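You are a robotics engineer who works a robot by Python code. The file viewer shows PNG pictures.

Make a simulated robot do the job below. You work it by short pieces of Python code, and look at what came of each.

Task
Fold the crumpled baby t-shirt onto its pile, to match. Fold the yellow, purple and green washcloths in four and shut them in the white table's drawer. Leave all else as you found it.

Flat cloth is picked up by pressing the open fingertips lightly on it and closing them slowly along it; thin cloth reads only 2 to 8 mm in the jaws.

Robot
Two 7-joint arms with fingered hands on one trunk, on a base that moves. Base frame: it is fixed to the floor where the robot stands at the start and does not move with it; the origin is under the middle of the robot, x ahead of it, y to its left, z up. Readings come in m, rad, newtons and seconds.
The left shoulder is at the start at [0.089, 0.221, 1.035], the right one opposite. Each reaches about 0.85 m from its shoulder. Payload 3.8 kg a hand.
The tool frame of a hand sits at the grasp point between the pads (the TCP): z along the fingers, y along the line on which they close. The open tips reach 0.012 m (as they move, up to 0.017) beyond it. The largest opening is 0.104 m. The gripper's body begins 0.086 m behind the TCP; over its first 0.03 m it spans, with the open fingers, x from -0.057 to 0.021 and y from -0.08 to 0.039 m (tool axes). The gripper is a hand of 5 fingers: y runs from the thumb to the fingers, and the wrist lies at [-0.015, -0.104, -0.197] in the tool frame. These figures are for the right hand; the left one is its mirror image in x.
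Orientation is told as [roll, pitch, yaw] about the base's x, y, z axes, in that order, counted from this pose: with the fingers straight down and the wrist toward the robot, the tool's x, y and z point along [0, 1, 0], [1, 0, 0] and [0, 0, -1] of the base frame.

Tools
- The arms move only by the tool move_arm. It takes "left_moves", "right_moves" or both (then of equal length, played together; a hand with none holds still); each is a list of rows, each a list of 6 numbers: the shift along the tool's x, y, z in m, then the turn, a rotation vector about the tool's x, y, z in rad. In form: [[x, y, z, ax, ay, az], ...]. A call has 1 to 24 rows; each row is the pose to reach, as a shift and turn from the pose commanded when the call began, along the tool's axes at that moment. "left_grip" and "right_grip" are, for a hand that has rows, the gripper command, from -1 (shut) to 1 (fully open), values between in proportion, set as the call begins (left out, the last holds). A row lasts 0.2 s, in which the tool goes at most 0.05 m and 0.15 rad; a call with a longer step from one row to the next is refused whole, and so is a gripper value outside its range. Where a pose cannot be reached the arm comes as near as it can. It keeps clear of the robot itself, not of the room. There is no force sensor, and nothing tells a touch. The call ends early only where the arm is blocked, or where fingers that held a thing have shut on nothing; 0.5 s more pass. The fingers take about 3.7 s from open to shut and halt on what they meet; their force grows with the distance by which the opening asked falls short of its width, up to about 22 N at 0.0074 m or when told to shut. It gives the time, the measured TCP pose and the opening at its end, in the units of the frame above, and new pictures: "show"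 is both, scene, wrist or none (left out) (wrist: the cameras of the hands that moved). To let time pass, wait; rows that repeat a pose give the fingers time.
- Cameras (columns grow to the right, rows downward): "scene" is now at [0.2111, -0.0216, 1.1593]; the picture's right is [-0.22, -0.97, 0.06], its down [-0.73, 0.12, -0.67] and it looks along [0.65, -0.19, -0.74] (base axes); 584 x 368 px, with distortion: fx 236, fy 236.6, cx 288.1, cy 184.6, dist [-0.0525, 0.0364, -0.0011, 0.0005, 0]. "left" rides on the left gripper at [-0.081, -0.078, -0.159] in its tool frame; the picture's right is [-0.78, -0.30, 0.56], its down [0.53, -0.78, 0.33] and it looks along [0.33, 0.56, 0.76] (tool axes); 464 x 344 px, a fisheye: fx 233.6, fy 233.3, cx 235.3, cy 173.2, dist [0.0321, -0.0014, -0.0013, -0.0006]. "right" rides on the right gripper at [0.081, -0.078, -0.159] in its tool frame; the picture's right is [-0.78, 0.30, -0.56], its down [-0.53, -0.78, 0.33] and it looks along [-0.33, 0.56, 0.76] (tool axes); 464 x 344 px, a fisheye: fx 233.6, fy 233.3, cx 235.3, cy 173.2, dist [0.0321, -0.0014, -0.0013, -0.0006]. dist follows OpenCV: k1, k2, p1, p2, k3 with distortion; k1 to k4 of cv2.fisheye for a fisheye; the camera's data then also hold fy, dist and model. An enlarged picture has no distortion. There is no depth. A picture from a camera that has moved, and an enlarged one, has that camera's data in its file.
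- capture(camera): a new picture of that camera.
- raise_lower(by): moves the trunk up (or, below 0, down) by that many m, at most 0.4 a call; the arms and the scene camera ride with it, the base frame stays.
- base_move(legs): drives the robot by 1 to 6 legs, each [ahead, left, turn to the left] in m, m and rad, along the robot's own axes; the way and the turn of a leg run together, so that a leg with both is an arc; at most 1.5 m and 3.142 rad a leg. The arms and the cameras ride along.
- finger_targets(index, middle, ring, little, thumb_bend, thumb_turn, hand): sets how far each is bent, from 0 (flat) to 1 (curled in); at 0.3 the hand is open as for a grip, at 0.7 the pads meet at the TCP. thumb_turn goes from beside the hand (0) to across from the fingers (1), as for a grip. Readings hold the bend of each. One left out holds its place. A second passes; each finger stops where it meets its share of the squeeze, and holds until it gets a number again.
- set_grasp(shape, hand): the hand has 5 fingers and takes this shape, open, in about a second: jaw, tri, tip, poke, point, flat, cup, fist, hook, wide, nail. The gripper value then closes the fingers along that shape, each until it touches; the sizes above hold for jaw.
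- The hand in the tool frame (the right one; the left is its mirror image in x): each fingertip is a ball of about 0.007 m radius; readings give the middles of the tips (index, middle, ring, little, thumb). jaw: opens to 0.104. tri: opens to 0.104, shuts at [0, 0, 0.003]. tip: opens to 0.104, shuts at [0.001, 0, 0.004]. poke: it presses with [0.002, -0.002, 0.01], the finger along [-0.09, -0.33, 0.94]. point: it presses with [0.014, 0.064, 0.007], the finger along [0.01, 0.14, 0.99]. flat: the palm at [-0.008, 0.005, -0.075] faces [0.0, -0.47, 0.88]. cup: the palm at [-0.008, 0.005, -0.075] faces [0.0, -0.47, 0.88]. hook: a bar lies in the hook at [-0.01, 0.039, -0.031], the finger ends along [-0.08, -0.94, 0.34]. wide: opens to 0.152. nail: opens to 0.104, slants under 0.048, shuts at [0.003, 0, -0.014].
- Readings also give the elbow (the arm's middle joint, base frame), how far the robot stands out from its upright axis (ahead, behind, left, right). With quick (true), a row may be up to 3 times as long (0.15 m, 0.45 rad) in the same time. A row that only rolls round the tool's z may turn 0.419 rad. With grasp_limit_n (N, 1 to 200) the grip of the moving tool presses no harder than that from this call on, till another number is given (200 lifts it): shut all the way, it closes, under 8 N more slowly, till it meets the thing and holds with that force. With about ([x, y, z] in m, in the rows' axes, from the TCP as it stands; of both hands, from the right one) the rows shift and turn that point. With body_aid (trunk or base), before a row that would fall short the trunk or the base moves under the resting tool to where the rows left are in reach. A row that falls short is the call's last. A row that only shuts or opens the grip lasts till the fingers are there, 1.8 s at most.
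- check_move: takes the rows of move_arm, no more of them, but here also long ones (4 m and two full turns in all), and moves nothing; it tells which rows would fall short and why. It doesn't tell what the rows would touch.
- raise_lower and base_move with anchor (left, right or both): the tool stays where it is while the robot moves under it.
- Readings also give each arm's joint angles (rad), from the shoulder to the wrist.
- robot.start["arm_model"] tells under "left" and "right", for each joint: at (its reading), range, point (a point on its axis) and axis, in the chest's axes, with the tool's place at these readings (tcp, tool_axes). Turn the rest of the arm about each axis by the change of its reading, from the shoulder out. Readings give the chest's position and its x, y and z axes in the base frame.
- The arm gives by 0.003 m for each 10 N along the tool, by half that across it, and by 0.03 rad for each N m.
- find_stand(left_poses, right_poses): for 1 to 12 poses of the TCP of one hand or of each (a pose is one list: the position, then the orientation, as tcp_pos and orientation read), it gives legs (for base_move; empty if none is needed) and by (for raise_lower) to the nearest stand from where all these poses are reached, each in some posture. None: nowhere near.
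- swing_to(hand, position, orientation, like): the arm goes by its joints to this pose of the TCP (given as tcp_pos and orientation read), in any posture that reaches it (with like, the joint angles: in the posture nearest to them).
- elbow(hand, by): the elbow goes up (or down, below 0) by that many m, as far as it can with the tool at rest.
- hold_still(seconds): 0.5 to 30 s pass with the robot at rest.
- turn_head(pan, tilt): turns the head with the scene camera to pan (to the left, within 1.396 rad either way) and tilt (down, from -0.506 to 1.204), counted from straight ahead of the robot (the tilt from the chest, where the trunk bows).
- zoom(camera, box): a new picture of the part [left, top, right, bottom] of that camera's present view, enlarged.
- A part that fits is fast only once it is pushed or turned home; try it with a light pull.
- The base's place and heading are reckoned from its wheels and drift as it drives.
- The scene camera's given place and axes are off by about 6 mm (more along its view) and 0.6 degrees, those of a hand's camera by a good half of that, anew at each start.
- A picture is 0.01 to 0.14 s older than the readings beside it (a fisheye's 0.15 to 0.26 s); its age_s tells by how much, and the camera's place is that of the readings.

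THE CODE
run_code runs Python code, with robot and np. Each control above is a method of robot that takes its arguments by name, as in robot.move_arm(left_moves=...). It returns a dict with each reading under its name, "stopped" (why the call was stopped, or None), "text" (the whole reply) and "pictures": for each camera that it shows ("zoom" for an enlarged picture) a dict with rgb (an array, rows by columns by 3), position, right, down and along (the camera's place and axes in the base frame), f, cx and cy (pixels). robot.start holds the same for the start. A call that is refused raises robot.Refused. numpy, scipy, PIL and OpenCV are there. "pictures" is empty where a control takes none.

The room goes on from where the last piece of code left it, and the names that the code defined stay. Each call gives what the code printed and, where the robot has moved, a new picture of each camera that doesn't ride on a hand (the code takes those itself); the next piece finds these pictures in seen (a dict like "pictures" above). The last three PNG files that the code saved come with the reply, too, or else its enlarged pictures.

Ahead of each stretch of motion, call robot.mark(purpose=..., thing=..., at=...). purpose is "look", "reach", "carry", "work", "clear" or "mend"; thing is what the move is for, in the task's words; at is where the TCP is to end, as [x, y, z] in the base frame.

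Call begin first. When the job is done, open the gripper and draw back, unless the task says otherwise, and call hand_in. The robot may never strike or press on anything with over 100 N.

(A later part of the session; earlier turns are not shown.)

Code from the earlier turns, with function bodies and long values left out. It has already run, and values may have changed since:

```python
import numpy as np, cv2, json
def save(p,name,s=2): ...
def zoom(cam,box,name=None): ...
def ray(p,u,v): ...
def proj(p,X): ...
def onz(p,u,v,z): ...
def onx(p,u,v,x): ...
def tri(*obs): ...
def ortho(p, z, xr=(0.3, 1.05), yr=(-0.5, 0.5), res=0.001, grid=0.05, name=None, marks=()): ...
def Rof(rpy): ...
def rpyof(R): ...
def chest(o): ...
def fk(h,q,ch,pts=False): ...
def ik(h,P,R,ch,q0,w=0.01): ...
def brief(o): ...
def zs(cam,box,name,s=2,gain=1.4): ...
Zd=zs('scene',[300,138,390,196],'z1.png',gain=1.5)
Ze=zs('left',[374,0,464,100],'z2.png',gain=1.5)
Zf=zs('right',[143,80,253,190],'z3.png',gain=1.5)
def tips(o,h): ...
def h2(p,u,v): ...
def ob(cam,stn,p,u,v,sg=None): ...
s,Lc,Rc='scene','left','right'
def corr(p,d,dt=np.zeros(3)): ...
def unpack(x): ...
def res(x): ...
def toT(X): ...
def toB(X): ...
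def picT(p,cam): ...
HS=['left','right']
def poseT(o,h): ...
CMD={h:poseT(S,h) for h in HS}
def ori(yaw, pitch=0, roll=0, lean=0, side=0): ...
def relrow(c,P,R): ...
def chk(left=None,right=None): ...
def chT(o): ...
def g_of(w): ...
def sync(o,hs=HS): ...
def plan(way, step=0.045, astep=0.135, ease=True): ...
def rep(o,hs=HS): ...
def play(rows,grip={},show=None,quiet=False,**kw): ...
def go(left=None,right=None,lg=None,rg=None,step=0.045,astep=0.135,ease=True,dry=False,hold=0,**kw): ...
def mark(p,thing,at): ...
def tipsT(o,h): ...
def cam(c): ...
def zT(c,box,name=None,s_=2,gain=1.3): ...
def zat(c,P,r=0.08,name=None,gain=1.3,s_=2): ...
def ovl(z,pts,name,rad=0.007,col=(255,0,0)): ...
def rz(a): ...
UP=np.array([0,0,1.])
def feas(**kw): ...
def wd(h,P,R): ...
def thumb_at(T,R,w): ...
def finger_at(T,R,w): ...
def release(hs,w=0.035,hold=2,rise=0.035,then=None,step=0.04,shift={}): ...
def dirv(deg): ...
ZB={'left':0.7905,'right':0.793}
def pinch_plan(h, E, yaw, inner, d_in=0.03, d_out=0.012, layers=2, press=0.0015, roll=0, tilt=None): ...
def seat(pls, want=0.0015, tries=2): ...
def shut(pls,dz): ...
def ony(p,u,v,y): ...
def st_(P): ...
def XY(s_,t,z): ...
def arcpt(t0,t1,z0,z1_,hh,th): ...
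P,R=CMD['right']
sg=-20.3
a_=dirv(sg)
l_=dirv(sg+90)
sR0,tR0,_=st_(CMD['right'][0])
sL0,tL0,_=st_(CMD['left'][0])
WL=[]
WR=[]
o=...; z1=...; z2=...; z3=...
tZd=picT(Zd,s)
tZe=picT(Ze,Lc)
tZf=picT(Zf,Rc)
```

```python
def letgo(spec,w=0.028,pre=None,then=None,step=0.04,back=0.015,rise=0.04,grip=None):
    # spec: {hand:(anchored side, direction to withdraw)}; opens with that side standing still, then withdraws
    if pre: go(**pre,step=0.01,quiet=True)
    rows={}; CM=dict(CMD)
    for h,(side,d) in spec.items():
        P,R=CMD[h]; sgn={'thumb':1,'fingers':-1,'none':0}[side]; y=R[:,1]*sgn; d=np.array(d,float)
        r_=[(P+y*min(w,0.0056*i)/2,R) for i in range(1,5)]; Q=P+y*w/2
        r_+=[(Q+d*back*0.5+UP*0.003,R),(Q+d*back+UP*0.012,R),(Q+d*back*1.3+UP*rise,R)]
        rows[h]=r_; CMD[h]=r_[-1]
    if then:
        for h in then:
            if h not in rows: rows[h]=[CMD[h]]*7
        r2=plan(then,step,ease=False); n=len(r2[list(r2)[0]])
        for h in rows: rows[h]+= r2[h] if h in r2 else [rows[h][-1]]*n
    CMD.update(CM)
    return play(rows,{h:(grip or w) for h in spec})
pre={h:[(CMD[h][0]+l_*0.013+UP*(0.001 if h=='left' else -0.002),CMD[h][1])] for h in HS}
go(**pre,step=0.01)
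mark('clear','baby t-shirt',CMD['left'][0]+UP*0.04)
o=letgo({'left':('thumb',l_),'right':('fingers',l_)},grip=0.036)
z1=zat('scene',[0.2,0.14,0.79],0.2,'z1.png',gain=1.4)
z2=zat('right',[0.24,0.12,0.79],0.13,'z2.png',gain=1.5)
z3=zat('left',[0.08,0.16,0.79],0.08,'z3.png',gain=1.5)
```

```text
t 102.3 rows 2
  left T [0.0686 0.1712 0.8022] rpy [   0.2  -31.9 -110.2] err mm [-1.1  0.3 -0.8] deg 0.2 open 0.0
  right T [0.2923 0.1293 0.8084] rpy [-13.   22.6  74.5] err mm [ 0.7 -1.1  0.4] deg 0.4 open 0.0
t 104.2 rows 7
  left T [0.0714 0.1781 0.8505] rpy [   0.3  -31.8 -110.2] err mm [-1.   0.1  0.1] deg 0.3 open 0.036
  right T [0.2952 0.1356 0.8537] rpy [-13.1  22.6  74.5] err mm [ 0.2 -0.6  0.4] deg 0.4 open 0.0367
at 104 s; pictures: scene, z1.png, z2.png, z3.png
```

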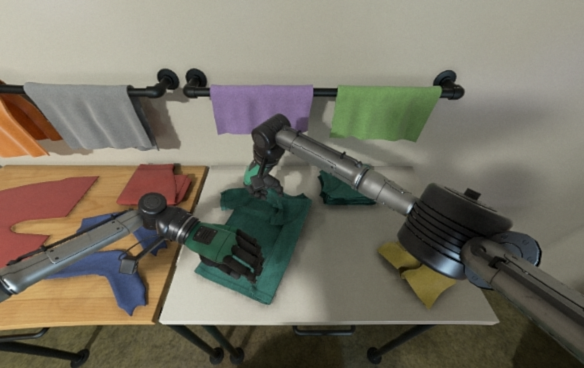

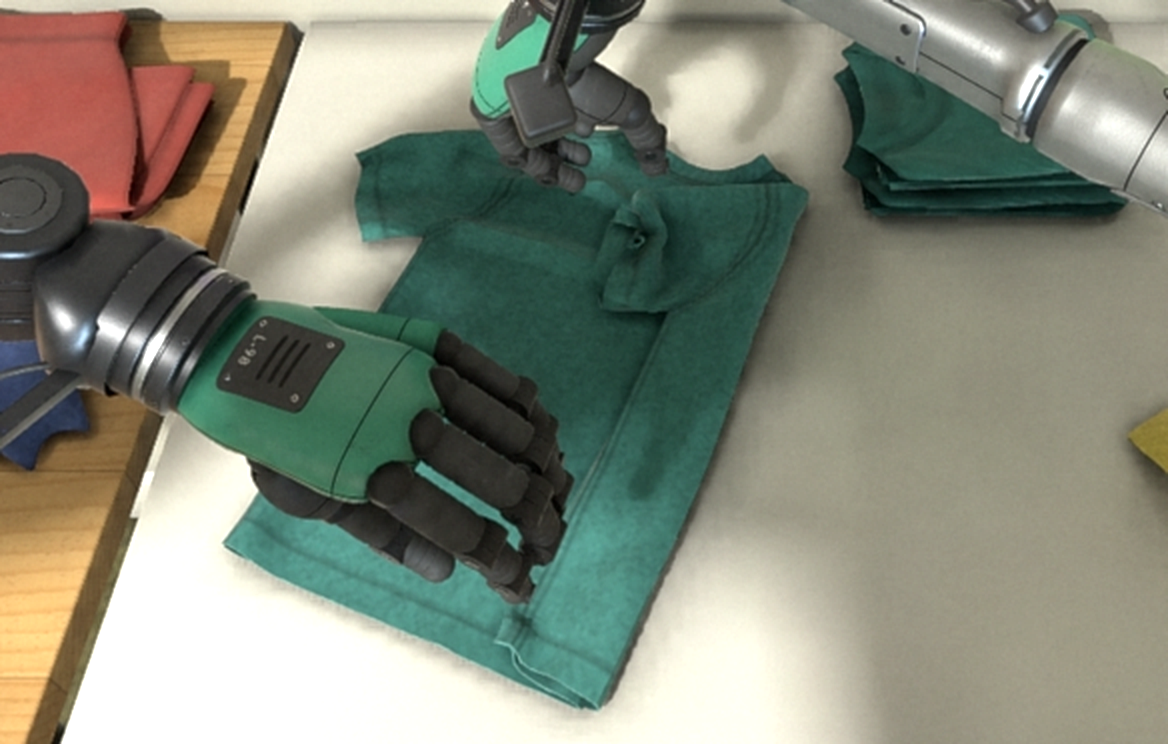

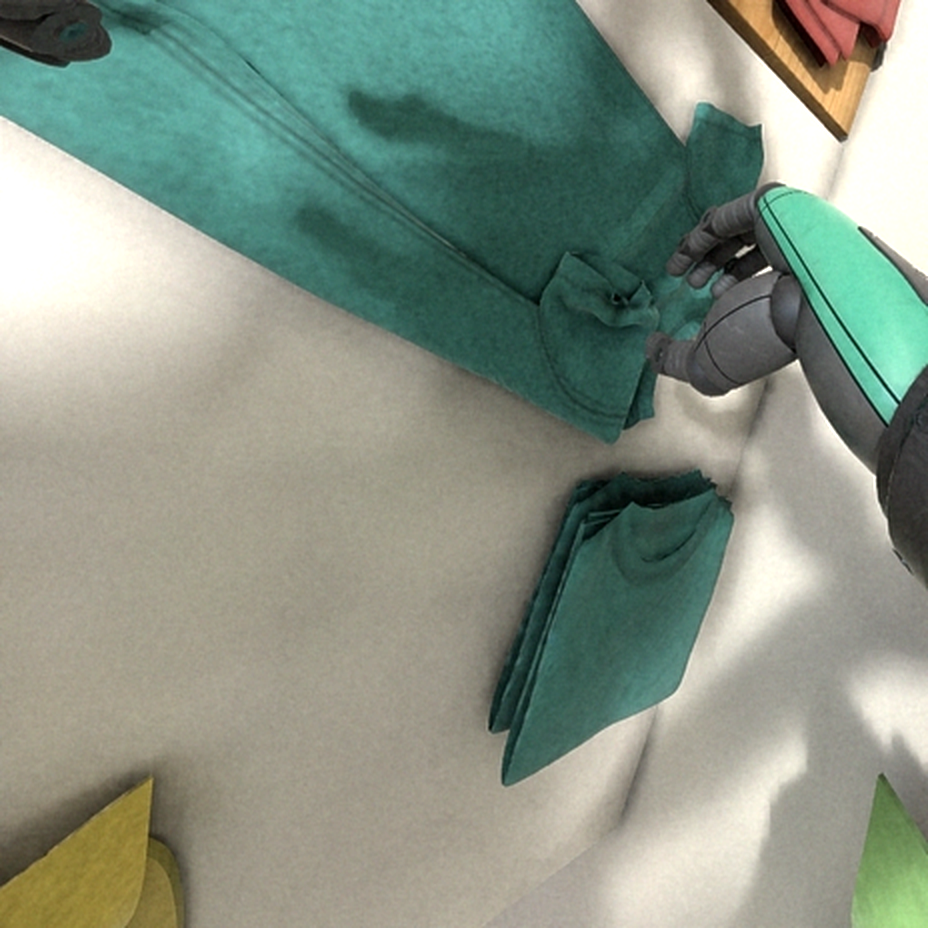

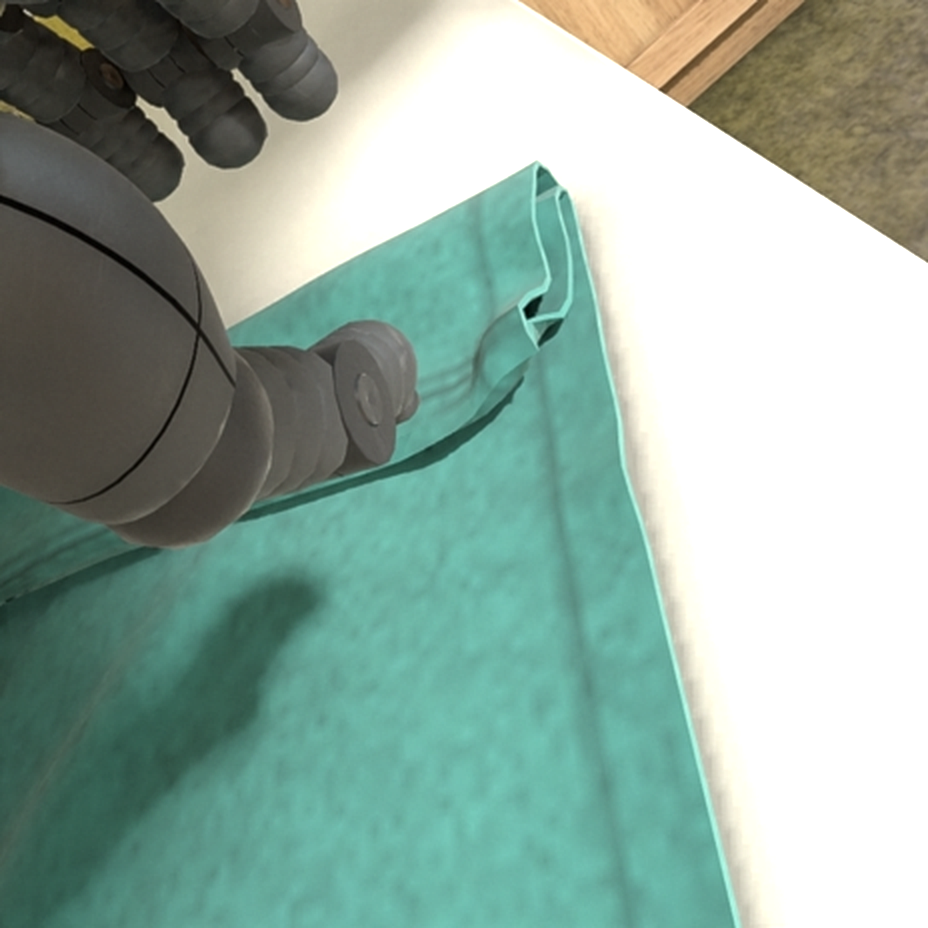

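```python
SPH=np.array([[-0.003,0.0,-0.005,0.018],[-0.018,0.03,-0.045,0.032],[-0.018,0.005,-0.1,0.04],[-0.015,-0.05,-0.13,0.042],[-0.015,-0.104,-0.197,0.058],[0.081,-0.078,-0.165,0.028],[0.04,-0.09,-0.175,0.02],[0,-0.045,-0.05,0.022]])
def sph(h,P,R):
    c=SPH[:,:3]*([-1,1,1] if h=='left' else [1,1,1]); return P+c@R.T,SPH[:,3]
def clear(step=0.045,**way):
    rows=plan(way,step); n=len(rows[list(rows)[0]]); best=(9,); rail=(9,); low=(9,)
    for i in range(n):
        pose={h:(rows[h][i] if h in rows else CMD[h]) for h in HS}
        (A,ra),(B,rb)=sph('left',*pose['left']),sph('right',*pose['right'])
        d=np.linalg.norm(A[:,None]-B[None],axis=2)-ra[:,None]-rb[None]
        if d.min()<best[0]: best=(round(float(d.min()),3),i,np.unravel_index(d.argmin(),d.shape))
        C=np.r_[A,B]; r_=np.r_[ra,rb]
        dr=np.hypot(np.maximum(0,np.abs(C[:,0]-0.415)-0.015),np.maximum(0,np.abs(C[:,2]-1.025)-0.065))-r_
        if dr.min()<rail[0]: rail=(round(float(dr.min()),3),i,int(dr.argmin()))
        dl=C[:,2]-r_-np.where(C[:,1]+r_>0.365,0.82,0.783); dl[[0,8]]=1
        if dl.min()<low[0]: low=(round(float(dl.min()),3),i,int(dl.argmin()))
    print('hands',best[0],best[1],[int(x) for x in best[2]],'rail/cloths',rail,'table',low,'rows',n)
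hl=onz(z1,225,545,0.786); ct=tri((z1,356,153),(z2,762,127)); cl=tri((z1,364,242),(z2,697,103)); print(hl,ct,cl,st_(ct[0]),st_(cl[0]))
print('fold',st_(onz(z1,602,708,0.79)),st_(onz(z1,808,193,0.79)))
pr=pinch_plan('right',hl+a_*0.018,70,'thumb',d_in=0.038,d_out=0.008,press=0.0035,tilt=2.5)
Ec=ct[0]*0.68+cl[0]*0.32
ZB['left']=0.789
pl=pinch_plan('left',Ec,-85,'fingers',d_in=0.04,d_out=0.003,press=0.0025,tilt=2,roll=0)
print(pr['start'],pl['start'],wd('left',pl['start'],pl['R']))
WL=[([0.18,0.32,0.88],ori(-95,pitch=-15)),([0.30,0.295,0.85],ori(-85,pitch=-4)),(pl['start']+UP*0.022,pl['R'])]
WR=[([0.19,0.10,0.88],ori(72,pitch=10)),([0.115,0.2,0.86],ori(70,pitch=4)),(pr['start']+UP*0.022,pr['R'])]
clear(left=WL,right=WR); print(feas(left=WL+[(pl['start'],pl['R'])],right=WR+[(pr['start'],pr['R'])]))
```

```text
[0.1066 0.3117 0.786 ] (array([0.3394, 0.2894, 0.8141]), array([0.0025, 0.0025])) (array([0.2854, 0.2789, 0.7961]), array([0.0028, 0.0028])) [0.2263 0.1908 0.8141] [0.1793 0.1622 0.7961]
fold [-0.0053 -0.0693  0.79  ] [ 0.3083 -0.0719  0.79  ]
[0.1183 0.2915 0.7947] [0.3237 0.2677 0.7929] 0.604
hands 0.057 10 [5, 2] rail/cloths (0.013, 10, 4) table (0.045, 10, 9) rows 11
True
at 104 s; pictures: scene
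```

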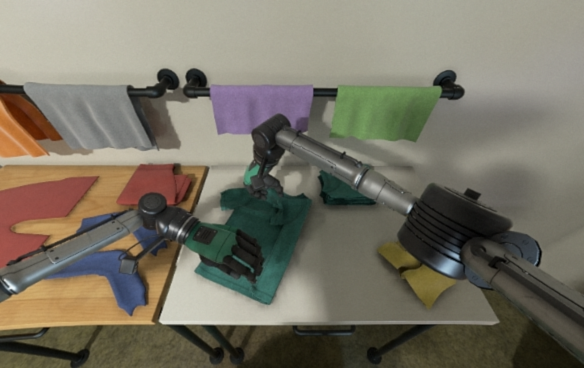

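```python
pl=pinch_plan('left',Ec,-75,'fingers',d_in=0.04,d_out=0.003,press=0.0025,tilt=2)
WL=[([0.18,0.32,0.88],ori(-95,pitch=-15)),([0.29,0.295,0.86],ori(-80,pitch=-4)),(pl['start']+UP*0.035,pl['R'])]
mark('reach','baby t-shirt',pl['start'])
o=go(left=WL,right=WR,lg=pl['w'],rg=pr['w'],step=0.035)
z3=zat('left',pl['start'],0.07,'z3.png',gain=1.5); ovl(z3,tipsT(o,'left')[[0,1,2,4]]-[0,0,0.035],'z3.png')
z2=zat('right',pr['start'],0.06,'z2.png',gain=1.3); ovl(z2,tipsT(o,'right')[[0,1,2,4]]-[0,0,0.022],'z2.png')
z1=zat('scene',pl['start'],0.08,'z1.png',gain=1.5)
```

```text
t 107.3 rows 14
  left T [0.3259 0.2691 0.8275] rpy [  0.1  -1.8 -75.2] err mm [-0.9  0.9 -0.4] deg 0.3 open 0.0281
  right T [0.1195 0.292  0.8166] rpy [-0.1  2.9 69.9] err mm [ 1.2  0.5 -0.1] deg 0.4 open 0.0311
at 107 s; pictures: scene, z3.png, z2.png, z1.png
```

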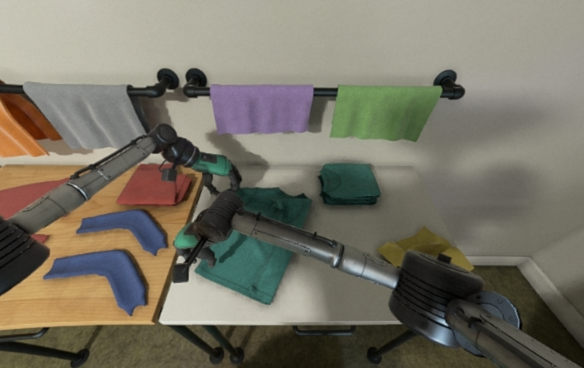

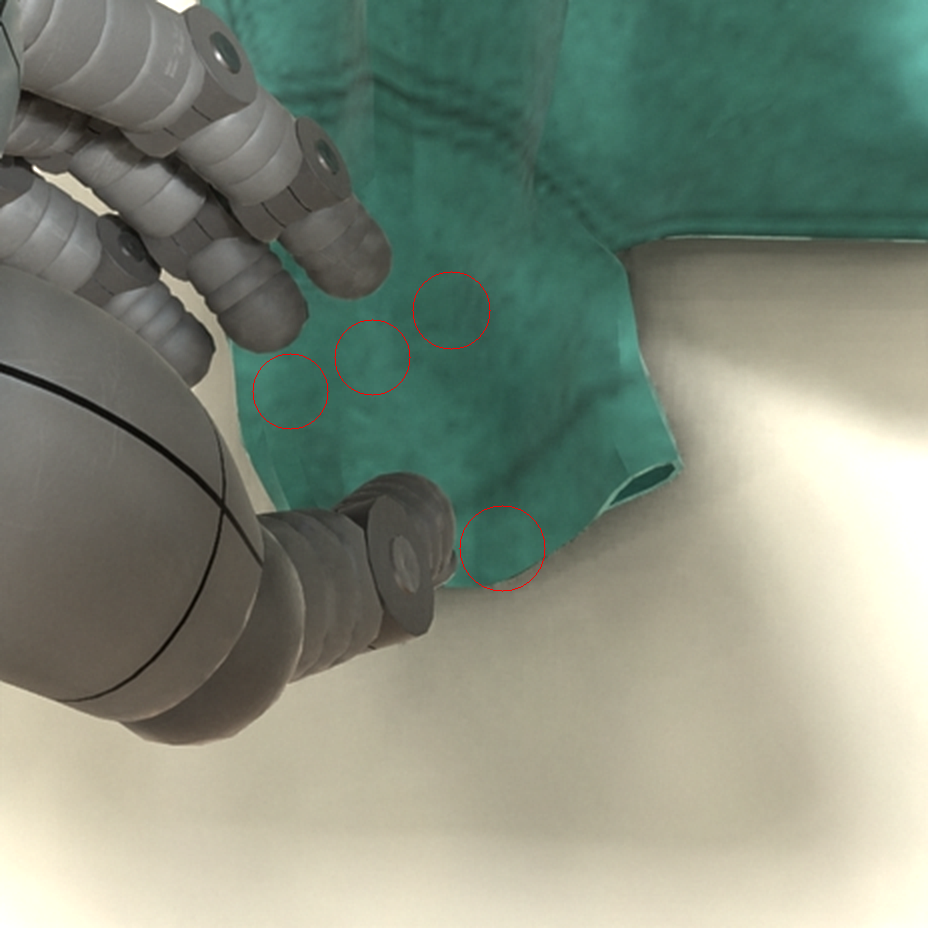

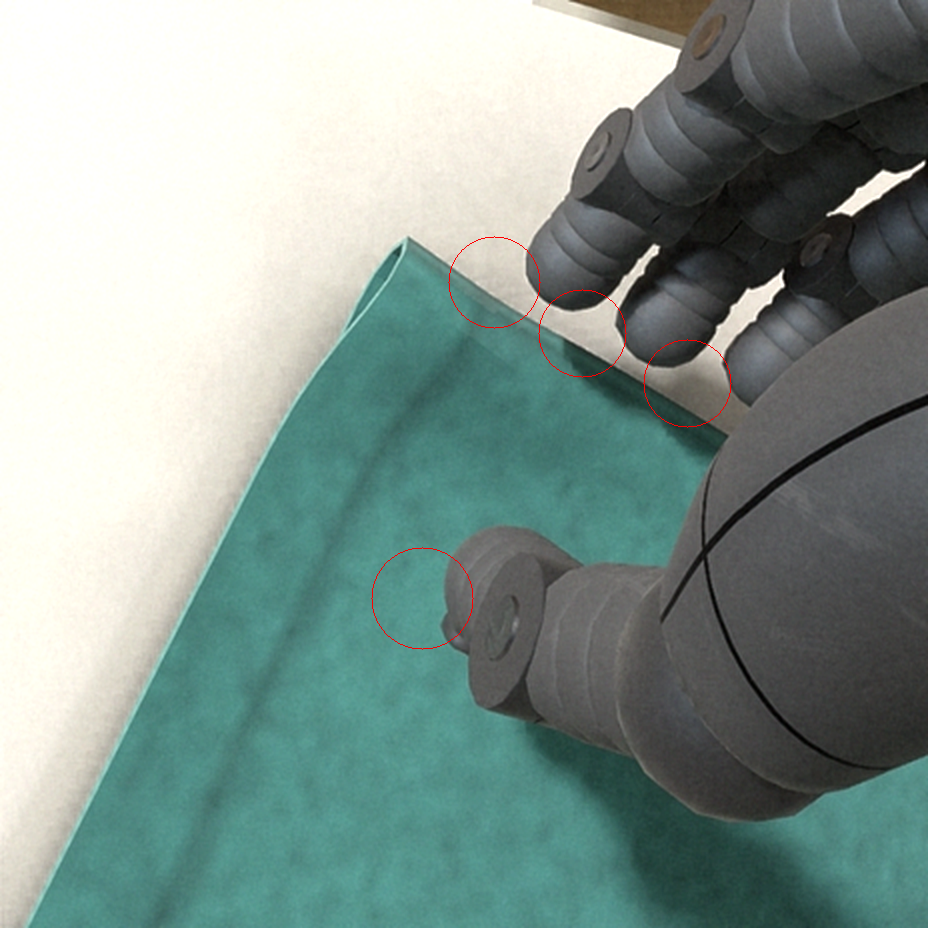

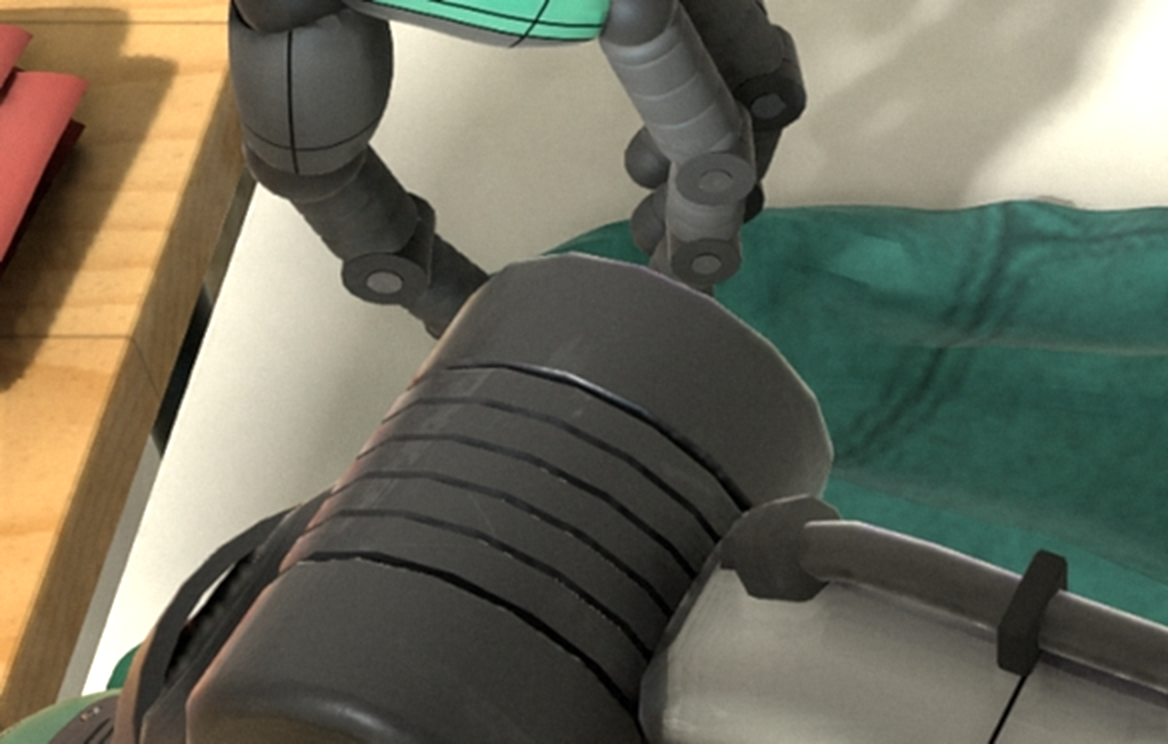

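```python
pl=pinch_plan('left',Ec+np.array([0.008,0.003,0]),-75,'fingers',d_in=0.04,d_out=0.003,press=0.001,tilt=2)
pr=pinch_plan('right',hl+a_*0.018+l_*0.003,70,'thumb',d_in=0.038,d_out=0.008,press=0.0035,tilt=2.5)
o=go(left=[(pl['start'],pl['R'])],right=[(pr['start'],pr['R'])],step=0.014)
dz=seat({'left':pl,'right':pr},want=0.0025)
o=shut({'left':pl,'right':pr},dz)
z3=zat('left',pl['start'],0.06,'z3.png',gain=1.5)
z2=zat('right',pr['start'],0.06,'z2.png',gain=1.3)
```

```text
t 108.6 rows 3
  left T [0.3337 0.2713 0.7944] rpy [  0.2  -1.9 -75.2] err mm [-1.2  0.  -0. ] deg 0.3 open 0.0281
  right T [0.121  0.2955 0.7985] rpy [-0.2  2.2 69.8] err mm [1.6 1.3 3.8] deg 0.4 open 0.0312
touch mm {'left': np.float64(2.5), 'right': np.float64(4.0)} shift {'left': np.float64(-3.0), 'right': np.float64(1.5)}
t 111.5 rows 8
  left T [0.3372 0.258  0.7939] rpy [  0.1  -2.  -75.2] err mm [-1.3  0.3  2. ] deg 0.3 open 0.0069
  right T [0.114  0.2812 0.799 ] rpy [-0.1  2.6 69.9] err mm [-0.1  1.4  2.1] deg 0.2 open 0.0
left [-0.0062  0.0129  0.0045  0.0117  0.0101  0.0037 -0.0024 -0.0021 -0.0005]
right [ 0.0075  0.0007  0.0037 -0.0135  0.0033  0.0042 -0.0023 -0.0076  0.0032]
at 112 s; pictures: scene, z3.png, z2.png
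```

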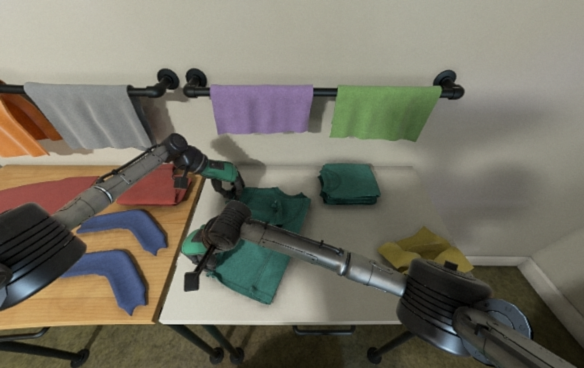

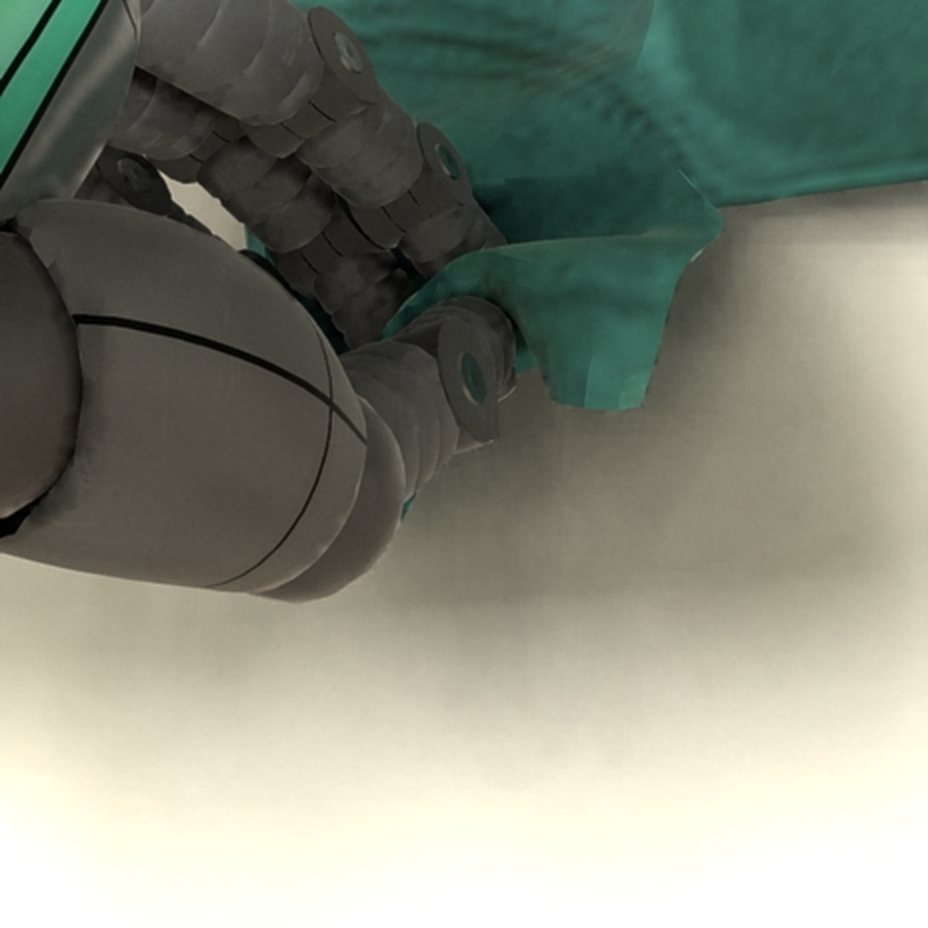

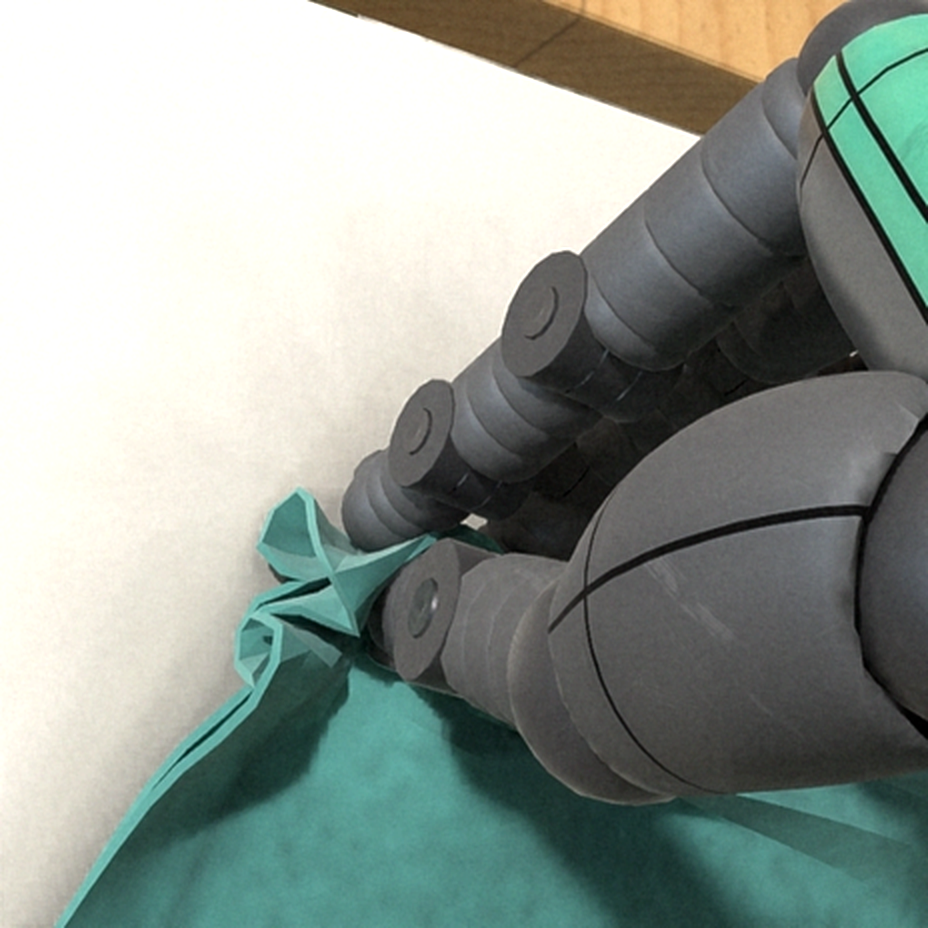

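```python
sR0,tR0,_=st_(CMD['right'][0]); sL0,tL0,_=st_(CMD['left'][0]); print(sR0,tR0,sL0,tL0)
WL=[];WR=[]
for f,(tl,zl_),(tr,zr_) in zip([0.03,0.12,0.3,0.5,0.7,0.9,1],
      [(0.161,0.812),(0.146,0.840),(0.111,0.866),(0.063,0.875),(0.020,0.862),(-0.008,0.836),(-0.016,0.818)],
      [(0.106,0.808),(0.103,0.816),(0.089,0.827),(0.068,0.831),(0.049,0.825),(0.039,0.815),(0.036,0.808)]):
    WL.append((XY(sL0,tl,zl_),ori(-75-32*f,pitch=-2+27*f,lean=8*f)))
    WR.append((XY(sR0,tr,zr_),ori(70,pitch=2.5-34*f)))
print([wd('right',*w) for w in WR],[wd('left',*w) for w in WL]); clear(left=WL,right=WR)
mark('work','baby t-shirt',WL[-1][0])
if feas(left=WL,right=WR):
    o=go(left=WL,right=WR,step=0.02)
    z1=zat('scene',[0.2,0.14,0.79],0.2,'z1.png',gain=1.4)
    z3=zat('left',[0.24,0.14,0.79],0.13,'z3.png',gain=1.5)
    z2=zat('right',[0.1,0.22,0.79],0.08,'z2.png',gain=1.3)
```

```text
0.018311350706765175 0.10351309803989385 0.23639957264518943 0.16077946228963444
[0.498, 0.486, 0.459, 0.432, 0.418, 0.42, 0.425] [0.593, 0.581, 0.566, 0.554, 0.552, 0.556, 0.561]
hands 0.061 0 [5, 2] rail/cloths (0.013, 1, 2) table (0.022, 7, 15) rows 8
t 114.9 rows 14
  left T [0.2761 0.092  0.8169] rpy [   8.6   27.3 -103.2] err mm [-1.1  0.  -1.1] deg 0.2 open 0.0062
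  right T [0.0921 0.2162 0.8086] rpy [ -0.1 -31.4  69.9] err mm [ 1.5 -0.2  0.6] deg 0.2 open 0.0
at 115 s; pictures: scene, z1.png, z3.png, z2.png
```

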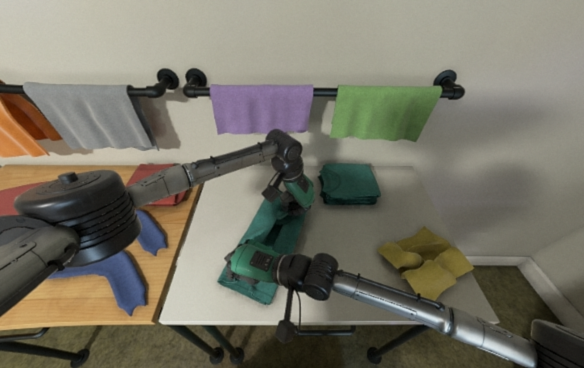

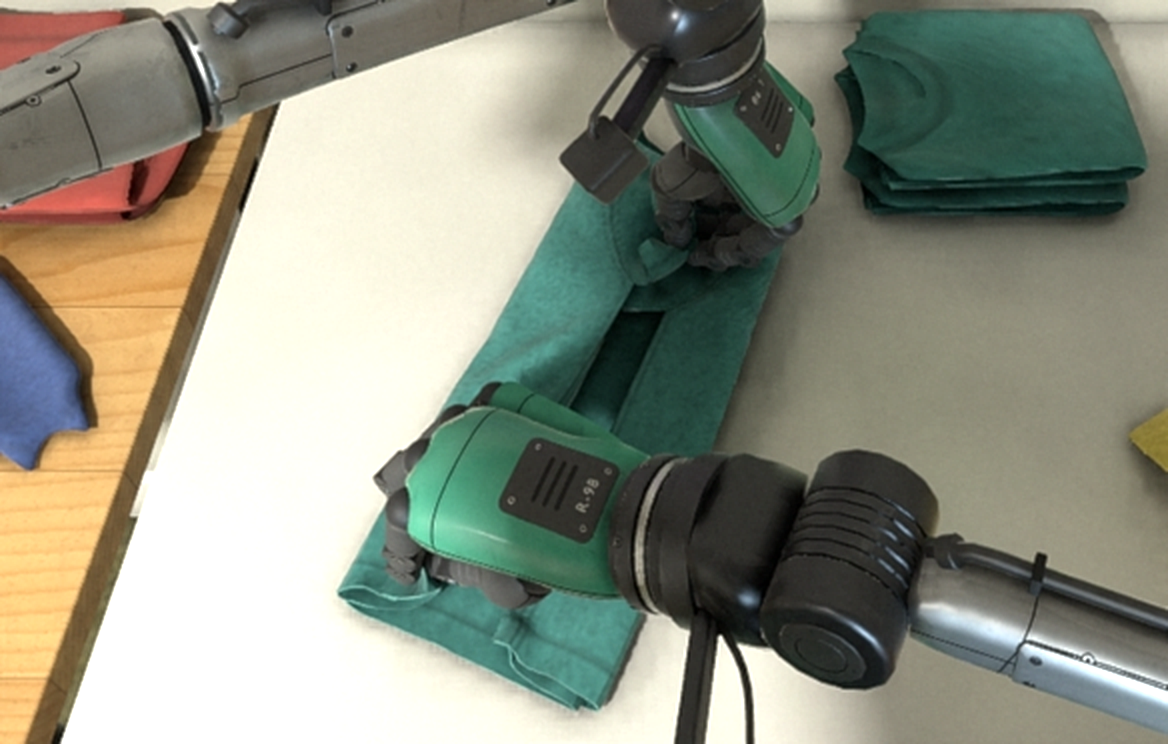

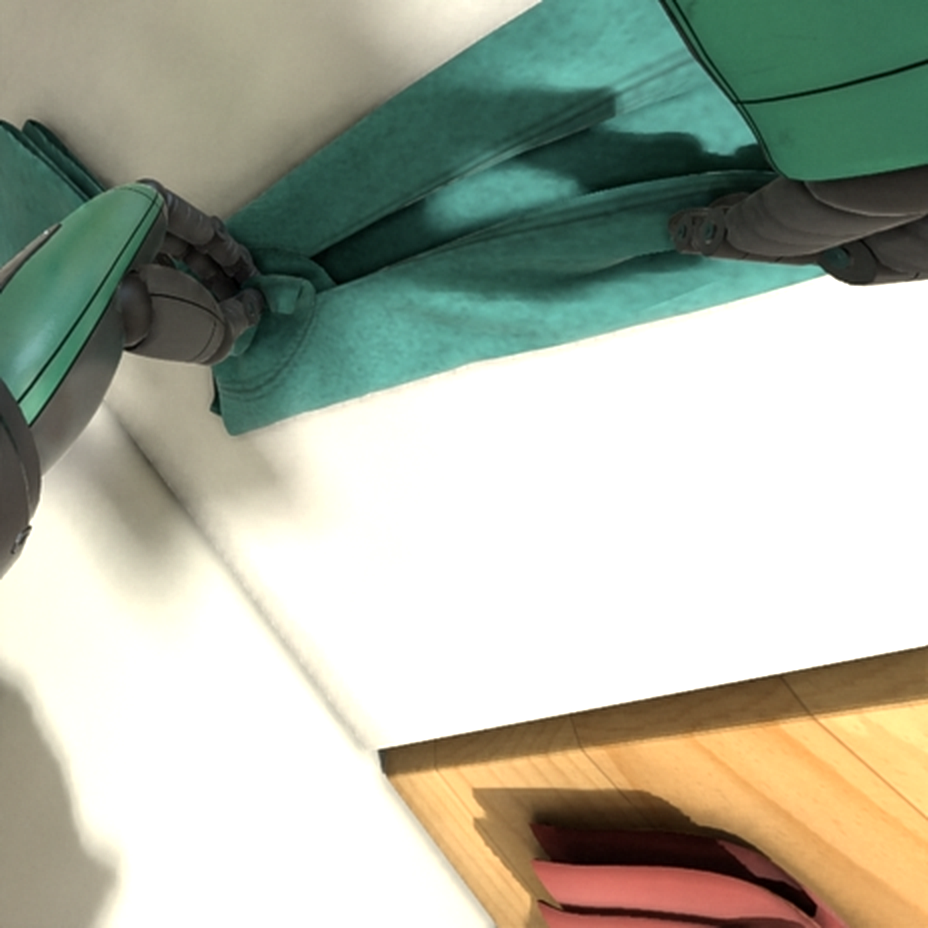

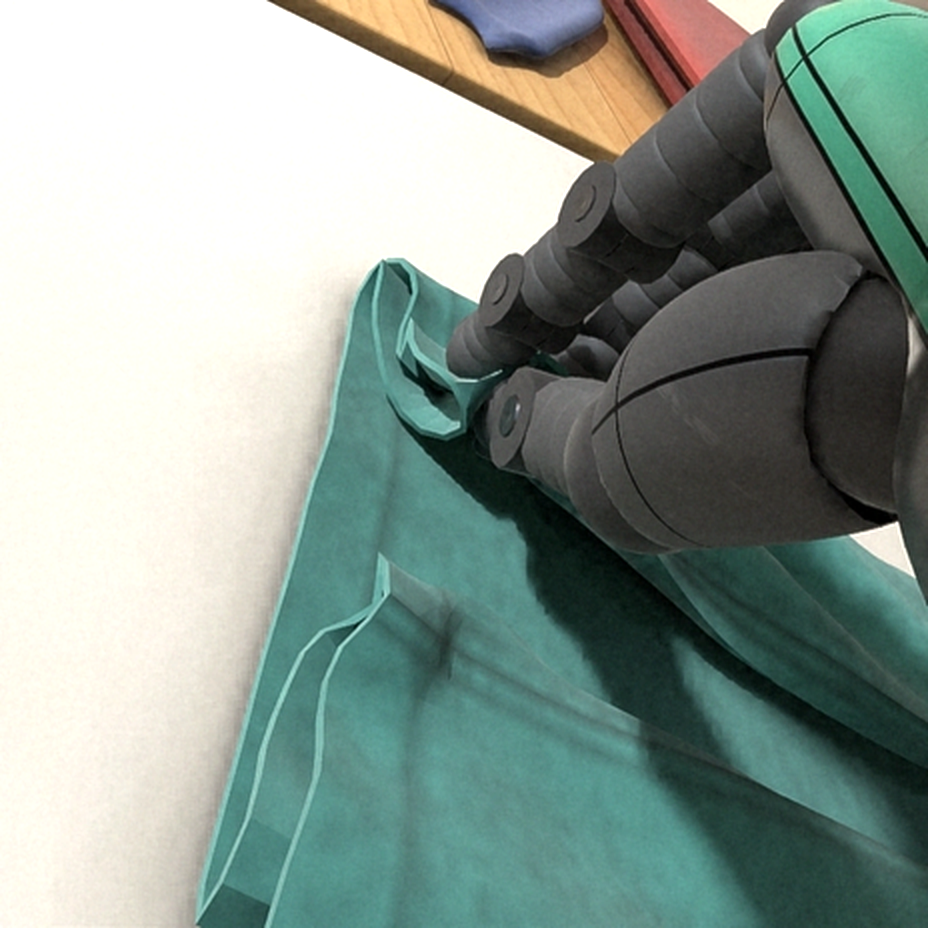

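```python
for n,(u,v) in dict(hemL=(337,593),midL=(480,350),upL=(575,185),hemR=(602,708),midR=(735,400)).items(): print(n,st_(onz(z1,u,v,0.790)))
print('shL',st_(onz(z3,232,435,0.790)),'mid',st_(onz(z3,550,348,0.79)),'hemL',st_(tri((z1,337,593),(z2,388,260))[0]))
```

```text
hemL [-0.0021  0.0661  0.79  ]
midL [0.1384 0.0646 0.79  ]
upL [0.2642 0.0645 0.79  ]
hemR [-0.0052 -0.0691  0.79  ]
midR [ 0.1577 -0.0753  0.79  ]
shL [0.319  0.0709 0.79  ] mid [0.1166 0.0694 0.79  ] hemL [-0.0036  0.0635  0.7962]
at 115 s; pictures: none, as the robot has not moved
```

```python
mark('clear','baby t-shirt',[0.27,0.2,0.88])
then={'left':[([0.275,0.14,0.885],ori(-85,pitch=12)),([0.29,0.21,0.885],ori(-58,side=-12))],'right':[([0.10,0.12,0.875],ori(50,pitch=-18)),([0.17,0.0,0.88],ori(15))]}
o=letgo({'left':('fingers',-l_),'right':('thumb',-l_)},grip=0.036,then=then,rise=0.035)
z1=zat('scene',[0.21,0.13,0.79],0.19,'z1.png',gain=1.5)
z3=zat('left',[0.28,0.10,0.79],0.11,'z3.png',gain=1.5)
z2=zat('right',[0.28,0.10,0.79],0.11,'z2.png',gain=1.5)
```

```text
t 118.7 rows 16
  left T [0.2894 0.2105 0.8846] rpy [ -6.6 -10.1 -57.2] err mm [-0.6  0.5 -0.4] deg 0.2 open 0.0354
  right T [ 0.1696 -0.0006  0.8803] rpy [-0.1  0.1 14.8] err mm [-0.4 -0.6  0.3] deg 0.3 open 0.0372
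at 119 s; pictures: scene, z1.png, z3.png, z2.png
```

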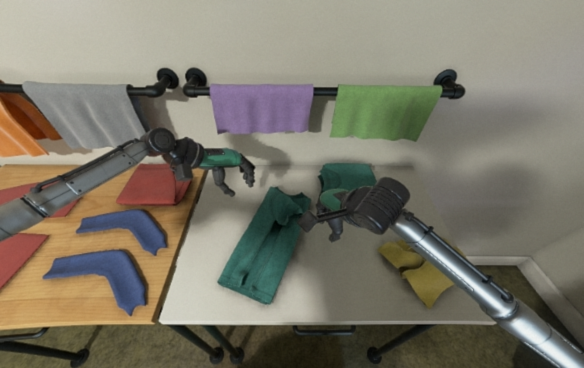

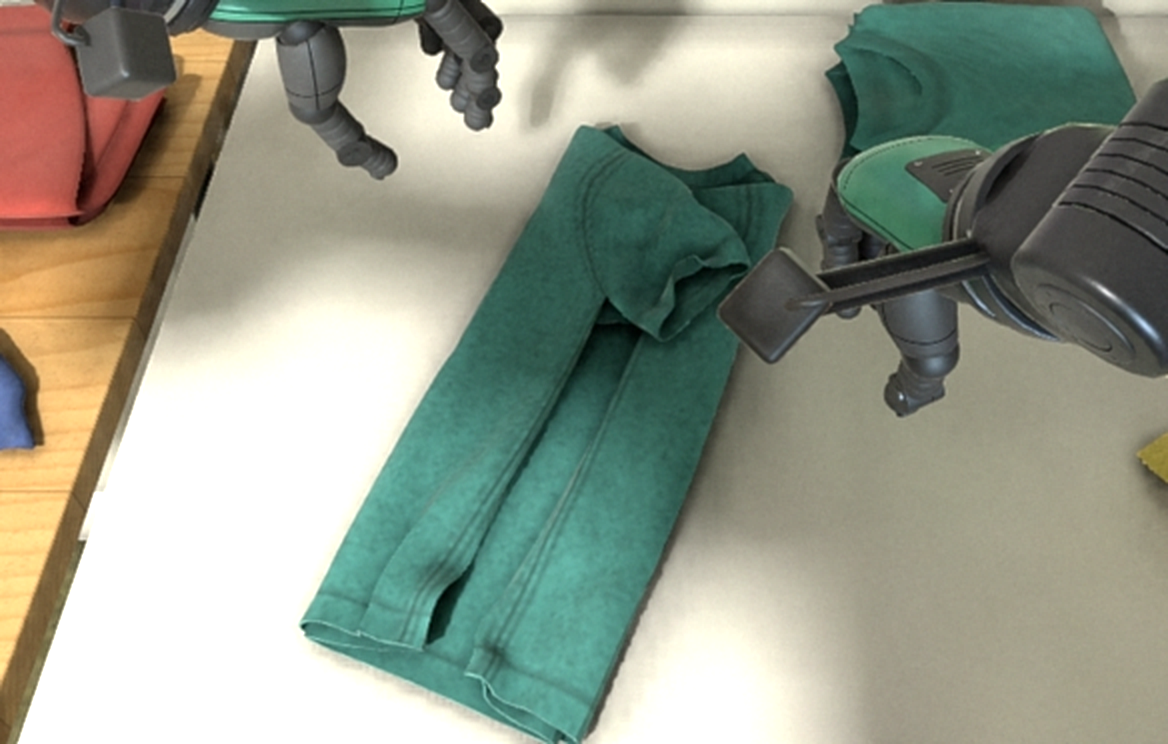

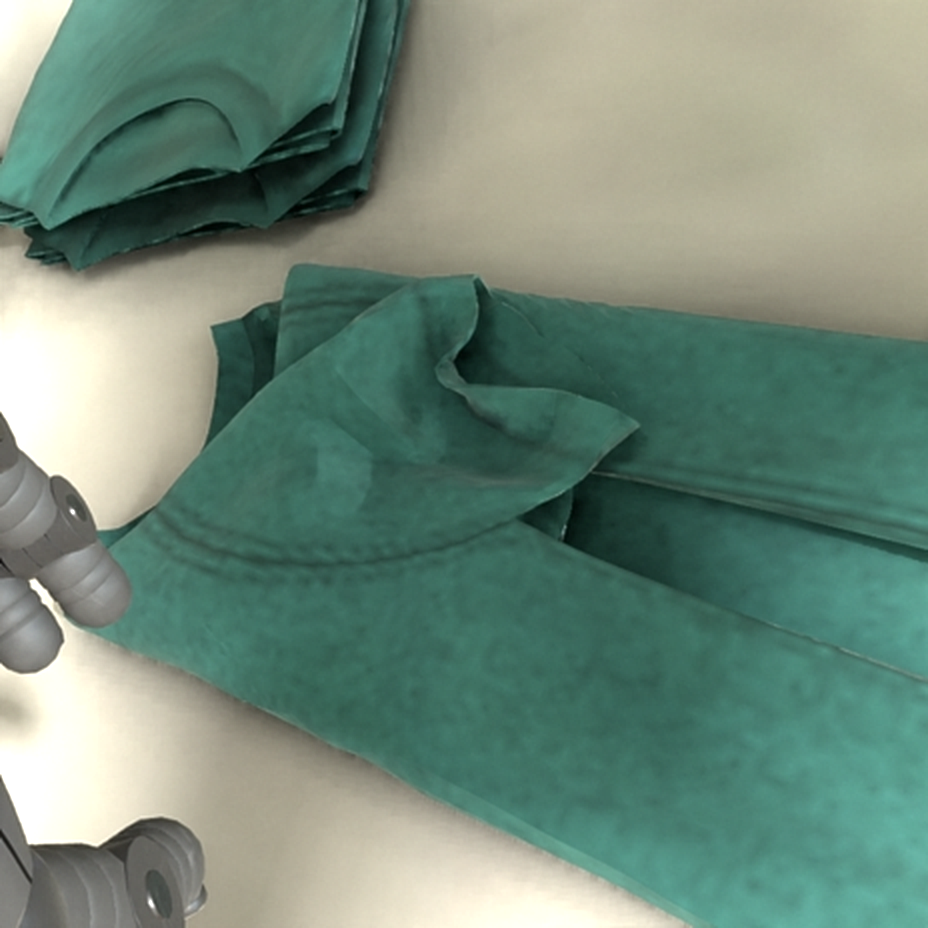

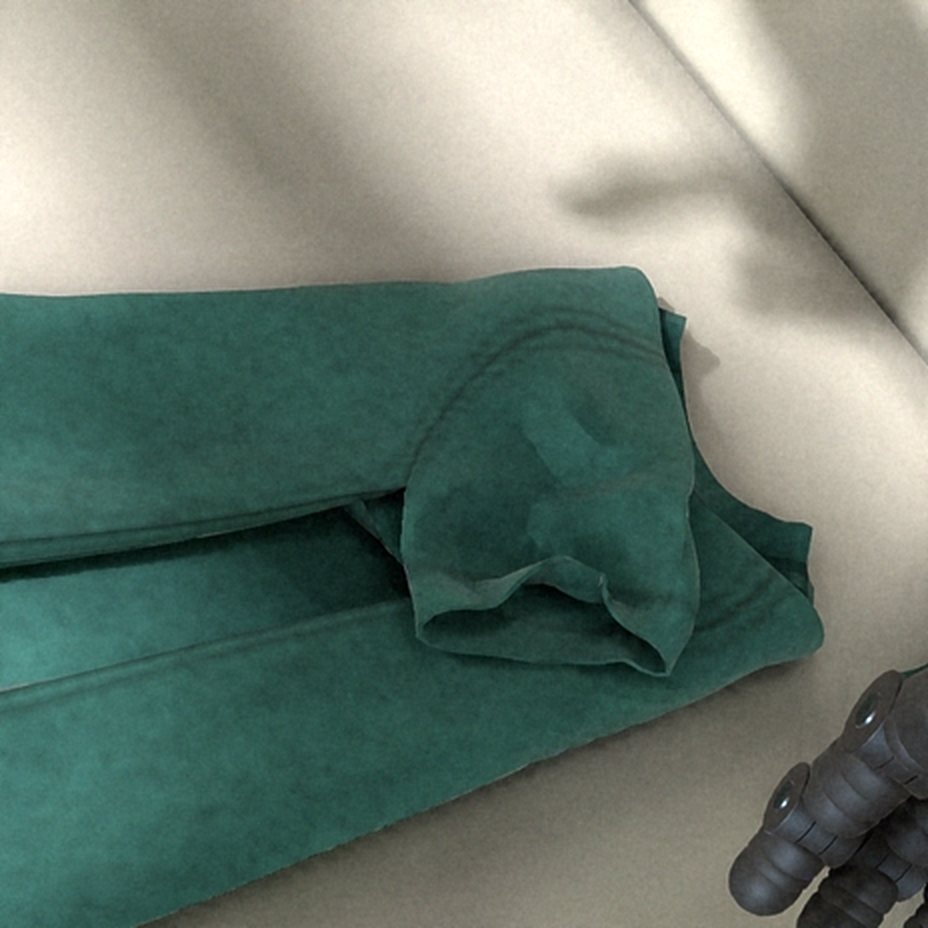

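```python
for n,ob_ in dict(cR=[(z1,793,192),(z3,292,266),(z2,824,640)],cL=[(z1,582,126),(z2,638,268)],tR=[(z1,744,153),(z3,211,327),(z2,812,527)],tL=[(z1,617,126),(z2,686,318)],cufft=[(z1,752,263),(z3,478,277),(z2,668,674)],cuffl=[(z1,660,339),(z3,639,426),(z2,419,637)],cuffhi=[(z1,697,259),(z3,437,371),(z2,603,574)]).items():
    X_,e=tri(*ob_); print(n,X_,st_(X_),e)
def with_R(h,I,R,inner,w):
    f=thumb_at if inner=='thumb' else finger_at; n=int(np.ceil(w/0.0056))
    return dict(w=w,R=R,start=f(I,R,w),close=[(f(I,R,max(0,w-0.0056*i)),R) for i in range(1,n+3)],I=I)
pr=with_R('right',XY(0.277,-0.055,0.7965),ori(sg+14,pitch=4),'thumb',0.036)
pl=with_R('left',XY(0.278,0.06,0.793),ori(sg-22,pitch=0,roll=-17),'thumb',0.036)
for h,p in (('left',pl),('right',pr)):
    ft=np.array([[0.006,0.0255,0.004],[-0.011,0.0255,0.004],[-0.028,0.0255,0],[-0.043,0.027,-0.012],[0,-0.0255,0.003]])*([-1,1,1] if h=='left' else 1)
    print(h,np.array([st_(p['start']+p['R']@f_) for f_ in ft]),p['start']+p['R']@ft[3])
clear(left=[(pl['start']+UP*0.03,pl['R']),(pl['start'],pl['R'])],right=[(pr['start']+UP*0.03,pr['R']),(pr['start'],pr['R'])])
```

```text
cR [0.3264 0.0189 0.7975] [ 0.3079 -0.0675  0.7975] [0.0034 0.0006 0.0028]
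cL [0.3579 0.1384 0.8157] [0.296  0.0555 0.8157] [0.0012 0.0012]
tR [0.3466 0.0468 0.8063] [ 0.3172 -0.0343  0.8063] [0.0023 0.0017 0.0032]
tL [0.3531 0.1178 0.8207] [0.2987 0.0346 0.8207] [0.0012 0.0012]
cufft [0.2632 0.0462 0.8087] [ 0.2392 -0.0638  0.8087] [0.0014 0.0018 0.0017]
cuffl [0.2222 0.0943 0.7996] [ 0.184  -0.0329  0.7996] [0.001  0.0015 0.0018]
cuffhi [0.2703 0.076  0.8065] [ 0.2355 -0.0334  0.8065] [0.0031 0.0014 0.0035]
left [[0.323  0.0353 0.7938]
 [0.3291 0.0504 0.7888]
 [0.3356 0.0665 0.7877]
 [0.3437 0.0825 0.7948]
 [0.278  0.06   0.793 ]] [0.412  0.1472 0.7948]
right [[ 0.3248 -0.0369  0.7919]
 [ 0.329  -0.0534  0.7919]
 [ 0.3333 -0.0698  0.7959]
 [ 0.3392 -0.0838  0.8078]
 [ 0.277  -0.055   0.7965]] [ 0.3501 -0.0073  0.8078]
hands -0.015 5 [5, 5] rail/cloths (-0.019, 3, 2) table (0.019, 5, 1) rows 6
at 119 s; pictures: none, as the robot has not moved
```

```python
pr=with_R('right',XY(0.277,-0.056,0.7965),ori(sg+24,pitch=4),'thumb',0.036)
pl=with_R('left',XY(0.280,0.061,0.7935),ori(sg-28,pitch=0,roll=-17),'thumb',0.036)
for h,p in (('left',pl),('right',pr)):
    ft=np.array([[0.006,0.0255,0.004],[-0.011,0.0255,0.004],[-0.028,0.0255,0],[-0.043,0.027,-0.012],[0,-0.0255,0.003]])*([-1,1,1] if h=='left' else 1)
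    print(h,np.array([st_(p['start']+p['R']@f_) for f_ in ft]),p['start']+p['R']@ft[3])
WL=[(pl['start']+UP*0.045+l_*0.025-a_*0.02,pl['R']),(pl['start']+UP*0.022,pl['R'])]; WR=[(pr['start']+UP*0.05-a_*0.04,pr['R']),(pr['start']+UP*0.022,pr['R'])]
clear(left=WL+[(pl['start'],pl['R']),pl['close'][-1]],right=WR+[(pr['start'],pr['R']),pr['close'][-1]])
print(feas(left=WL+[(pl['start'],pl['R'])],right=WR+[(pr['start'],pr['R'])]))
```

```text
left [[0.3222 0.0317 0.7943]
 [0.3298 0.0461 0.7893]
 [0.338  0.0615 0.7882]
 [0.3477 0.0765 0.7953]
 [0.28   0.061  0.7935]] [0.4137 0.1401 0.7953]
right [[ 0.321  -0.0299  0.7919]
 [ 0.3279 -0.0454  0.7919]
 [ 0.3351 -0.0608  0.7959]
 [ 0.3433 -0.0736  0.8078]
 [ 0.277  -0.056   0.7965]] [0.3574 0.0009 0.8078]
hands 0.006 5 [5, 5] rail/cloths (-0.012, 3, 2) table (0.019, 6, 1) rows 7
True
at 119 s; pictures: scene
```

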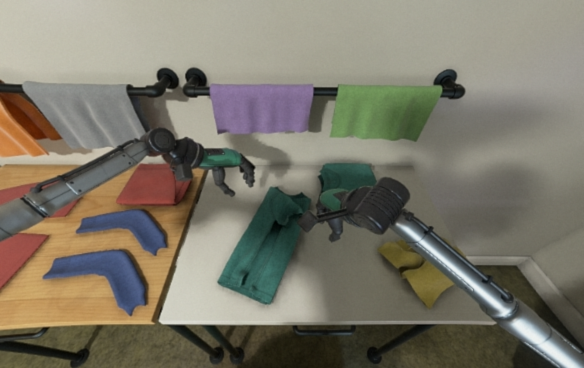

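```python
mark('reach','baby t-shirt',pl['start'])
o=go(left=WL,right=WR,step=0.03)
z3=zat('left',pl['start'],0.06,'z3.png',gain=1.5); ovl(z3,tipsT(o,'left')[[0,1,2,4]]-[0,0,0.022],'z3.png')
z2=zat('right',pr['start'],0.06,'z2.png',gain=1.5); ovl(z2,tipsT(o,'right')[[0,1,2,4]]-[0,0,0.022],'z2.png')
```

```text
t 120.7 rows 8
  left T [0.3614 0.1304 0.8177] rpy [-17.2   0.  -48.1] err mm [-1.  -0.2 -0.7] deg 0.3 open 0.0354
  right T [0.3272 0.042  0.82  ] rpy [-0.2  3.9  3.5] err mm [ 0.3 -0.1  0.3] deg 0.3 open 0.0372
at 121 s; pictures: scene, z3.png, z2.png
```

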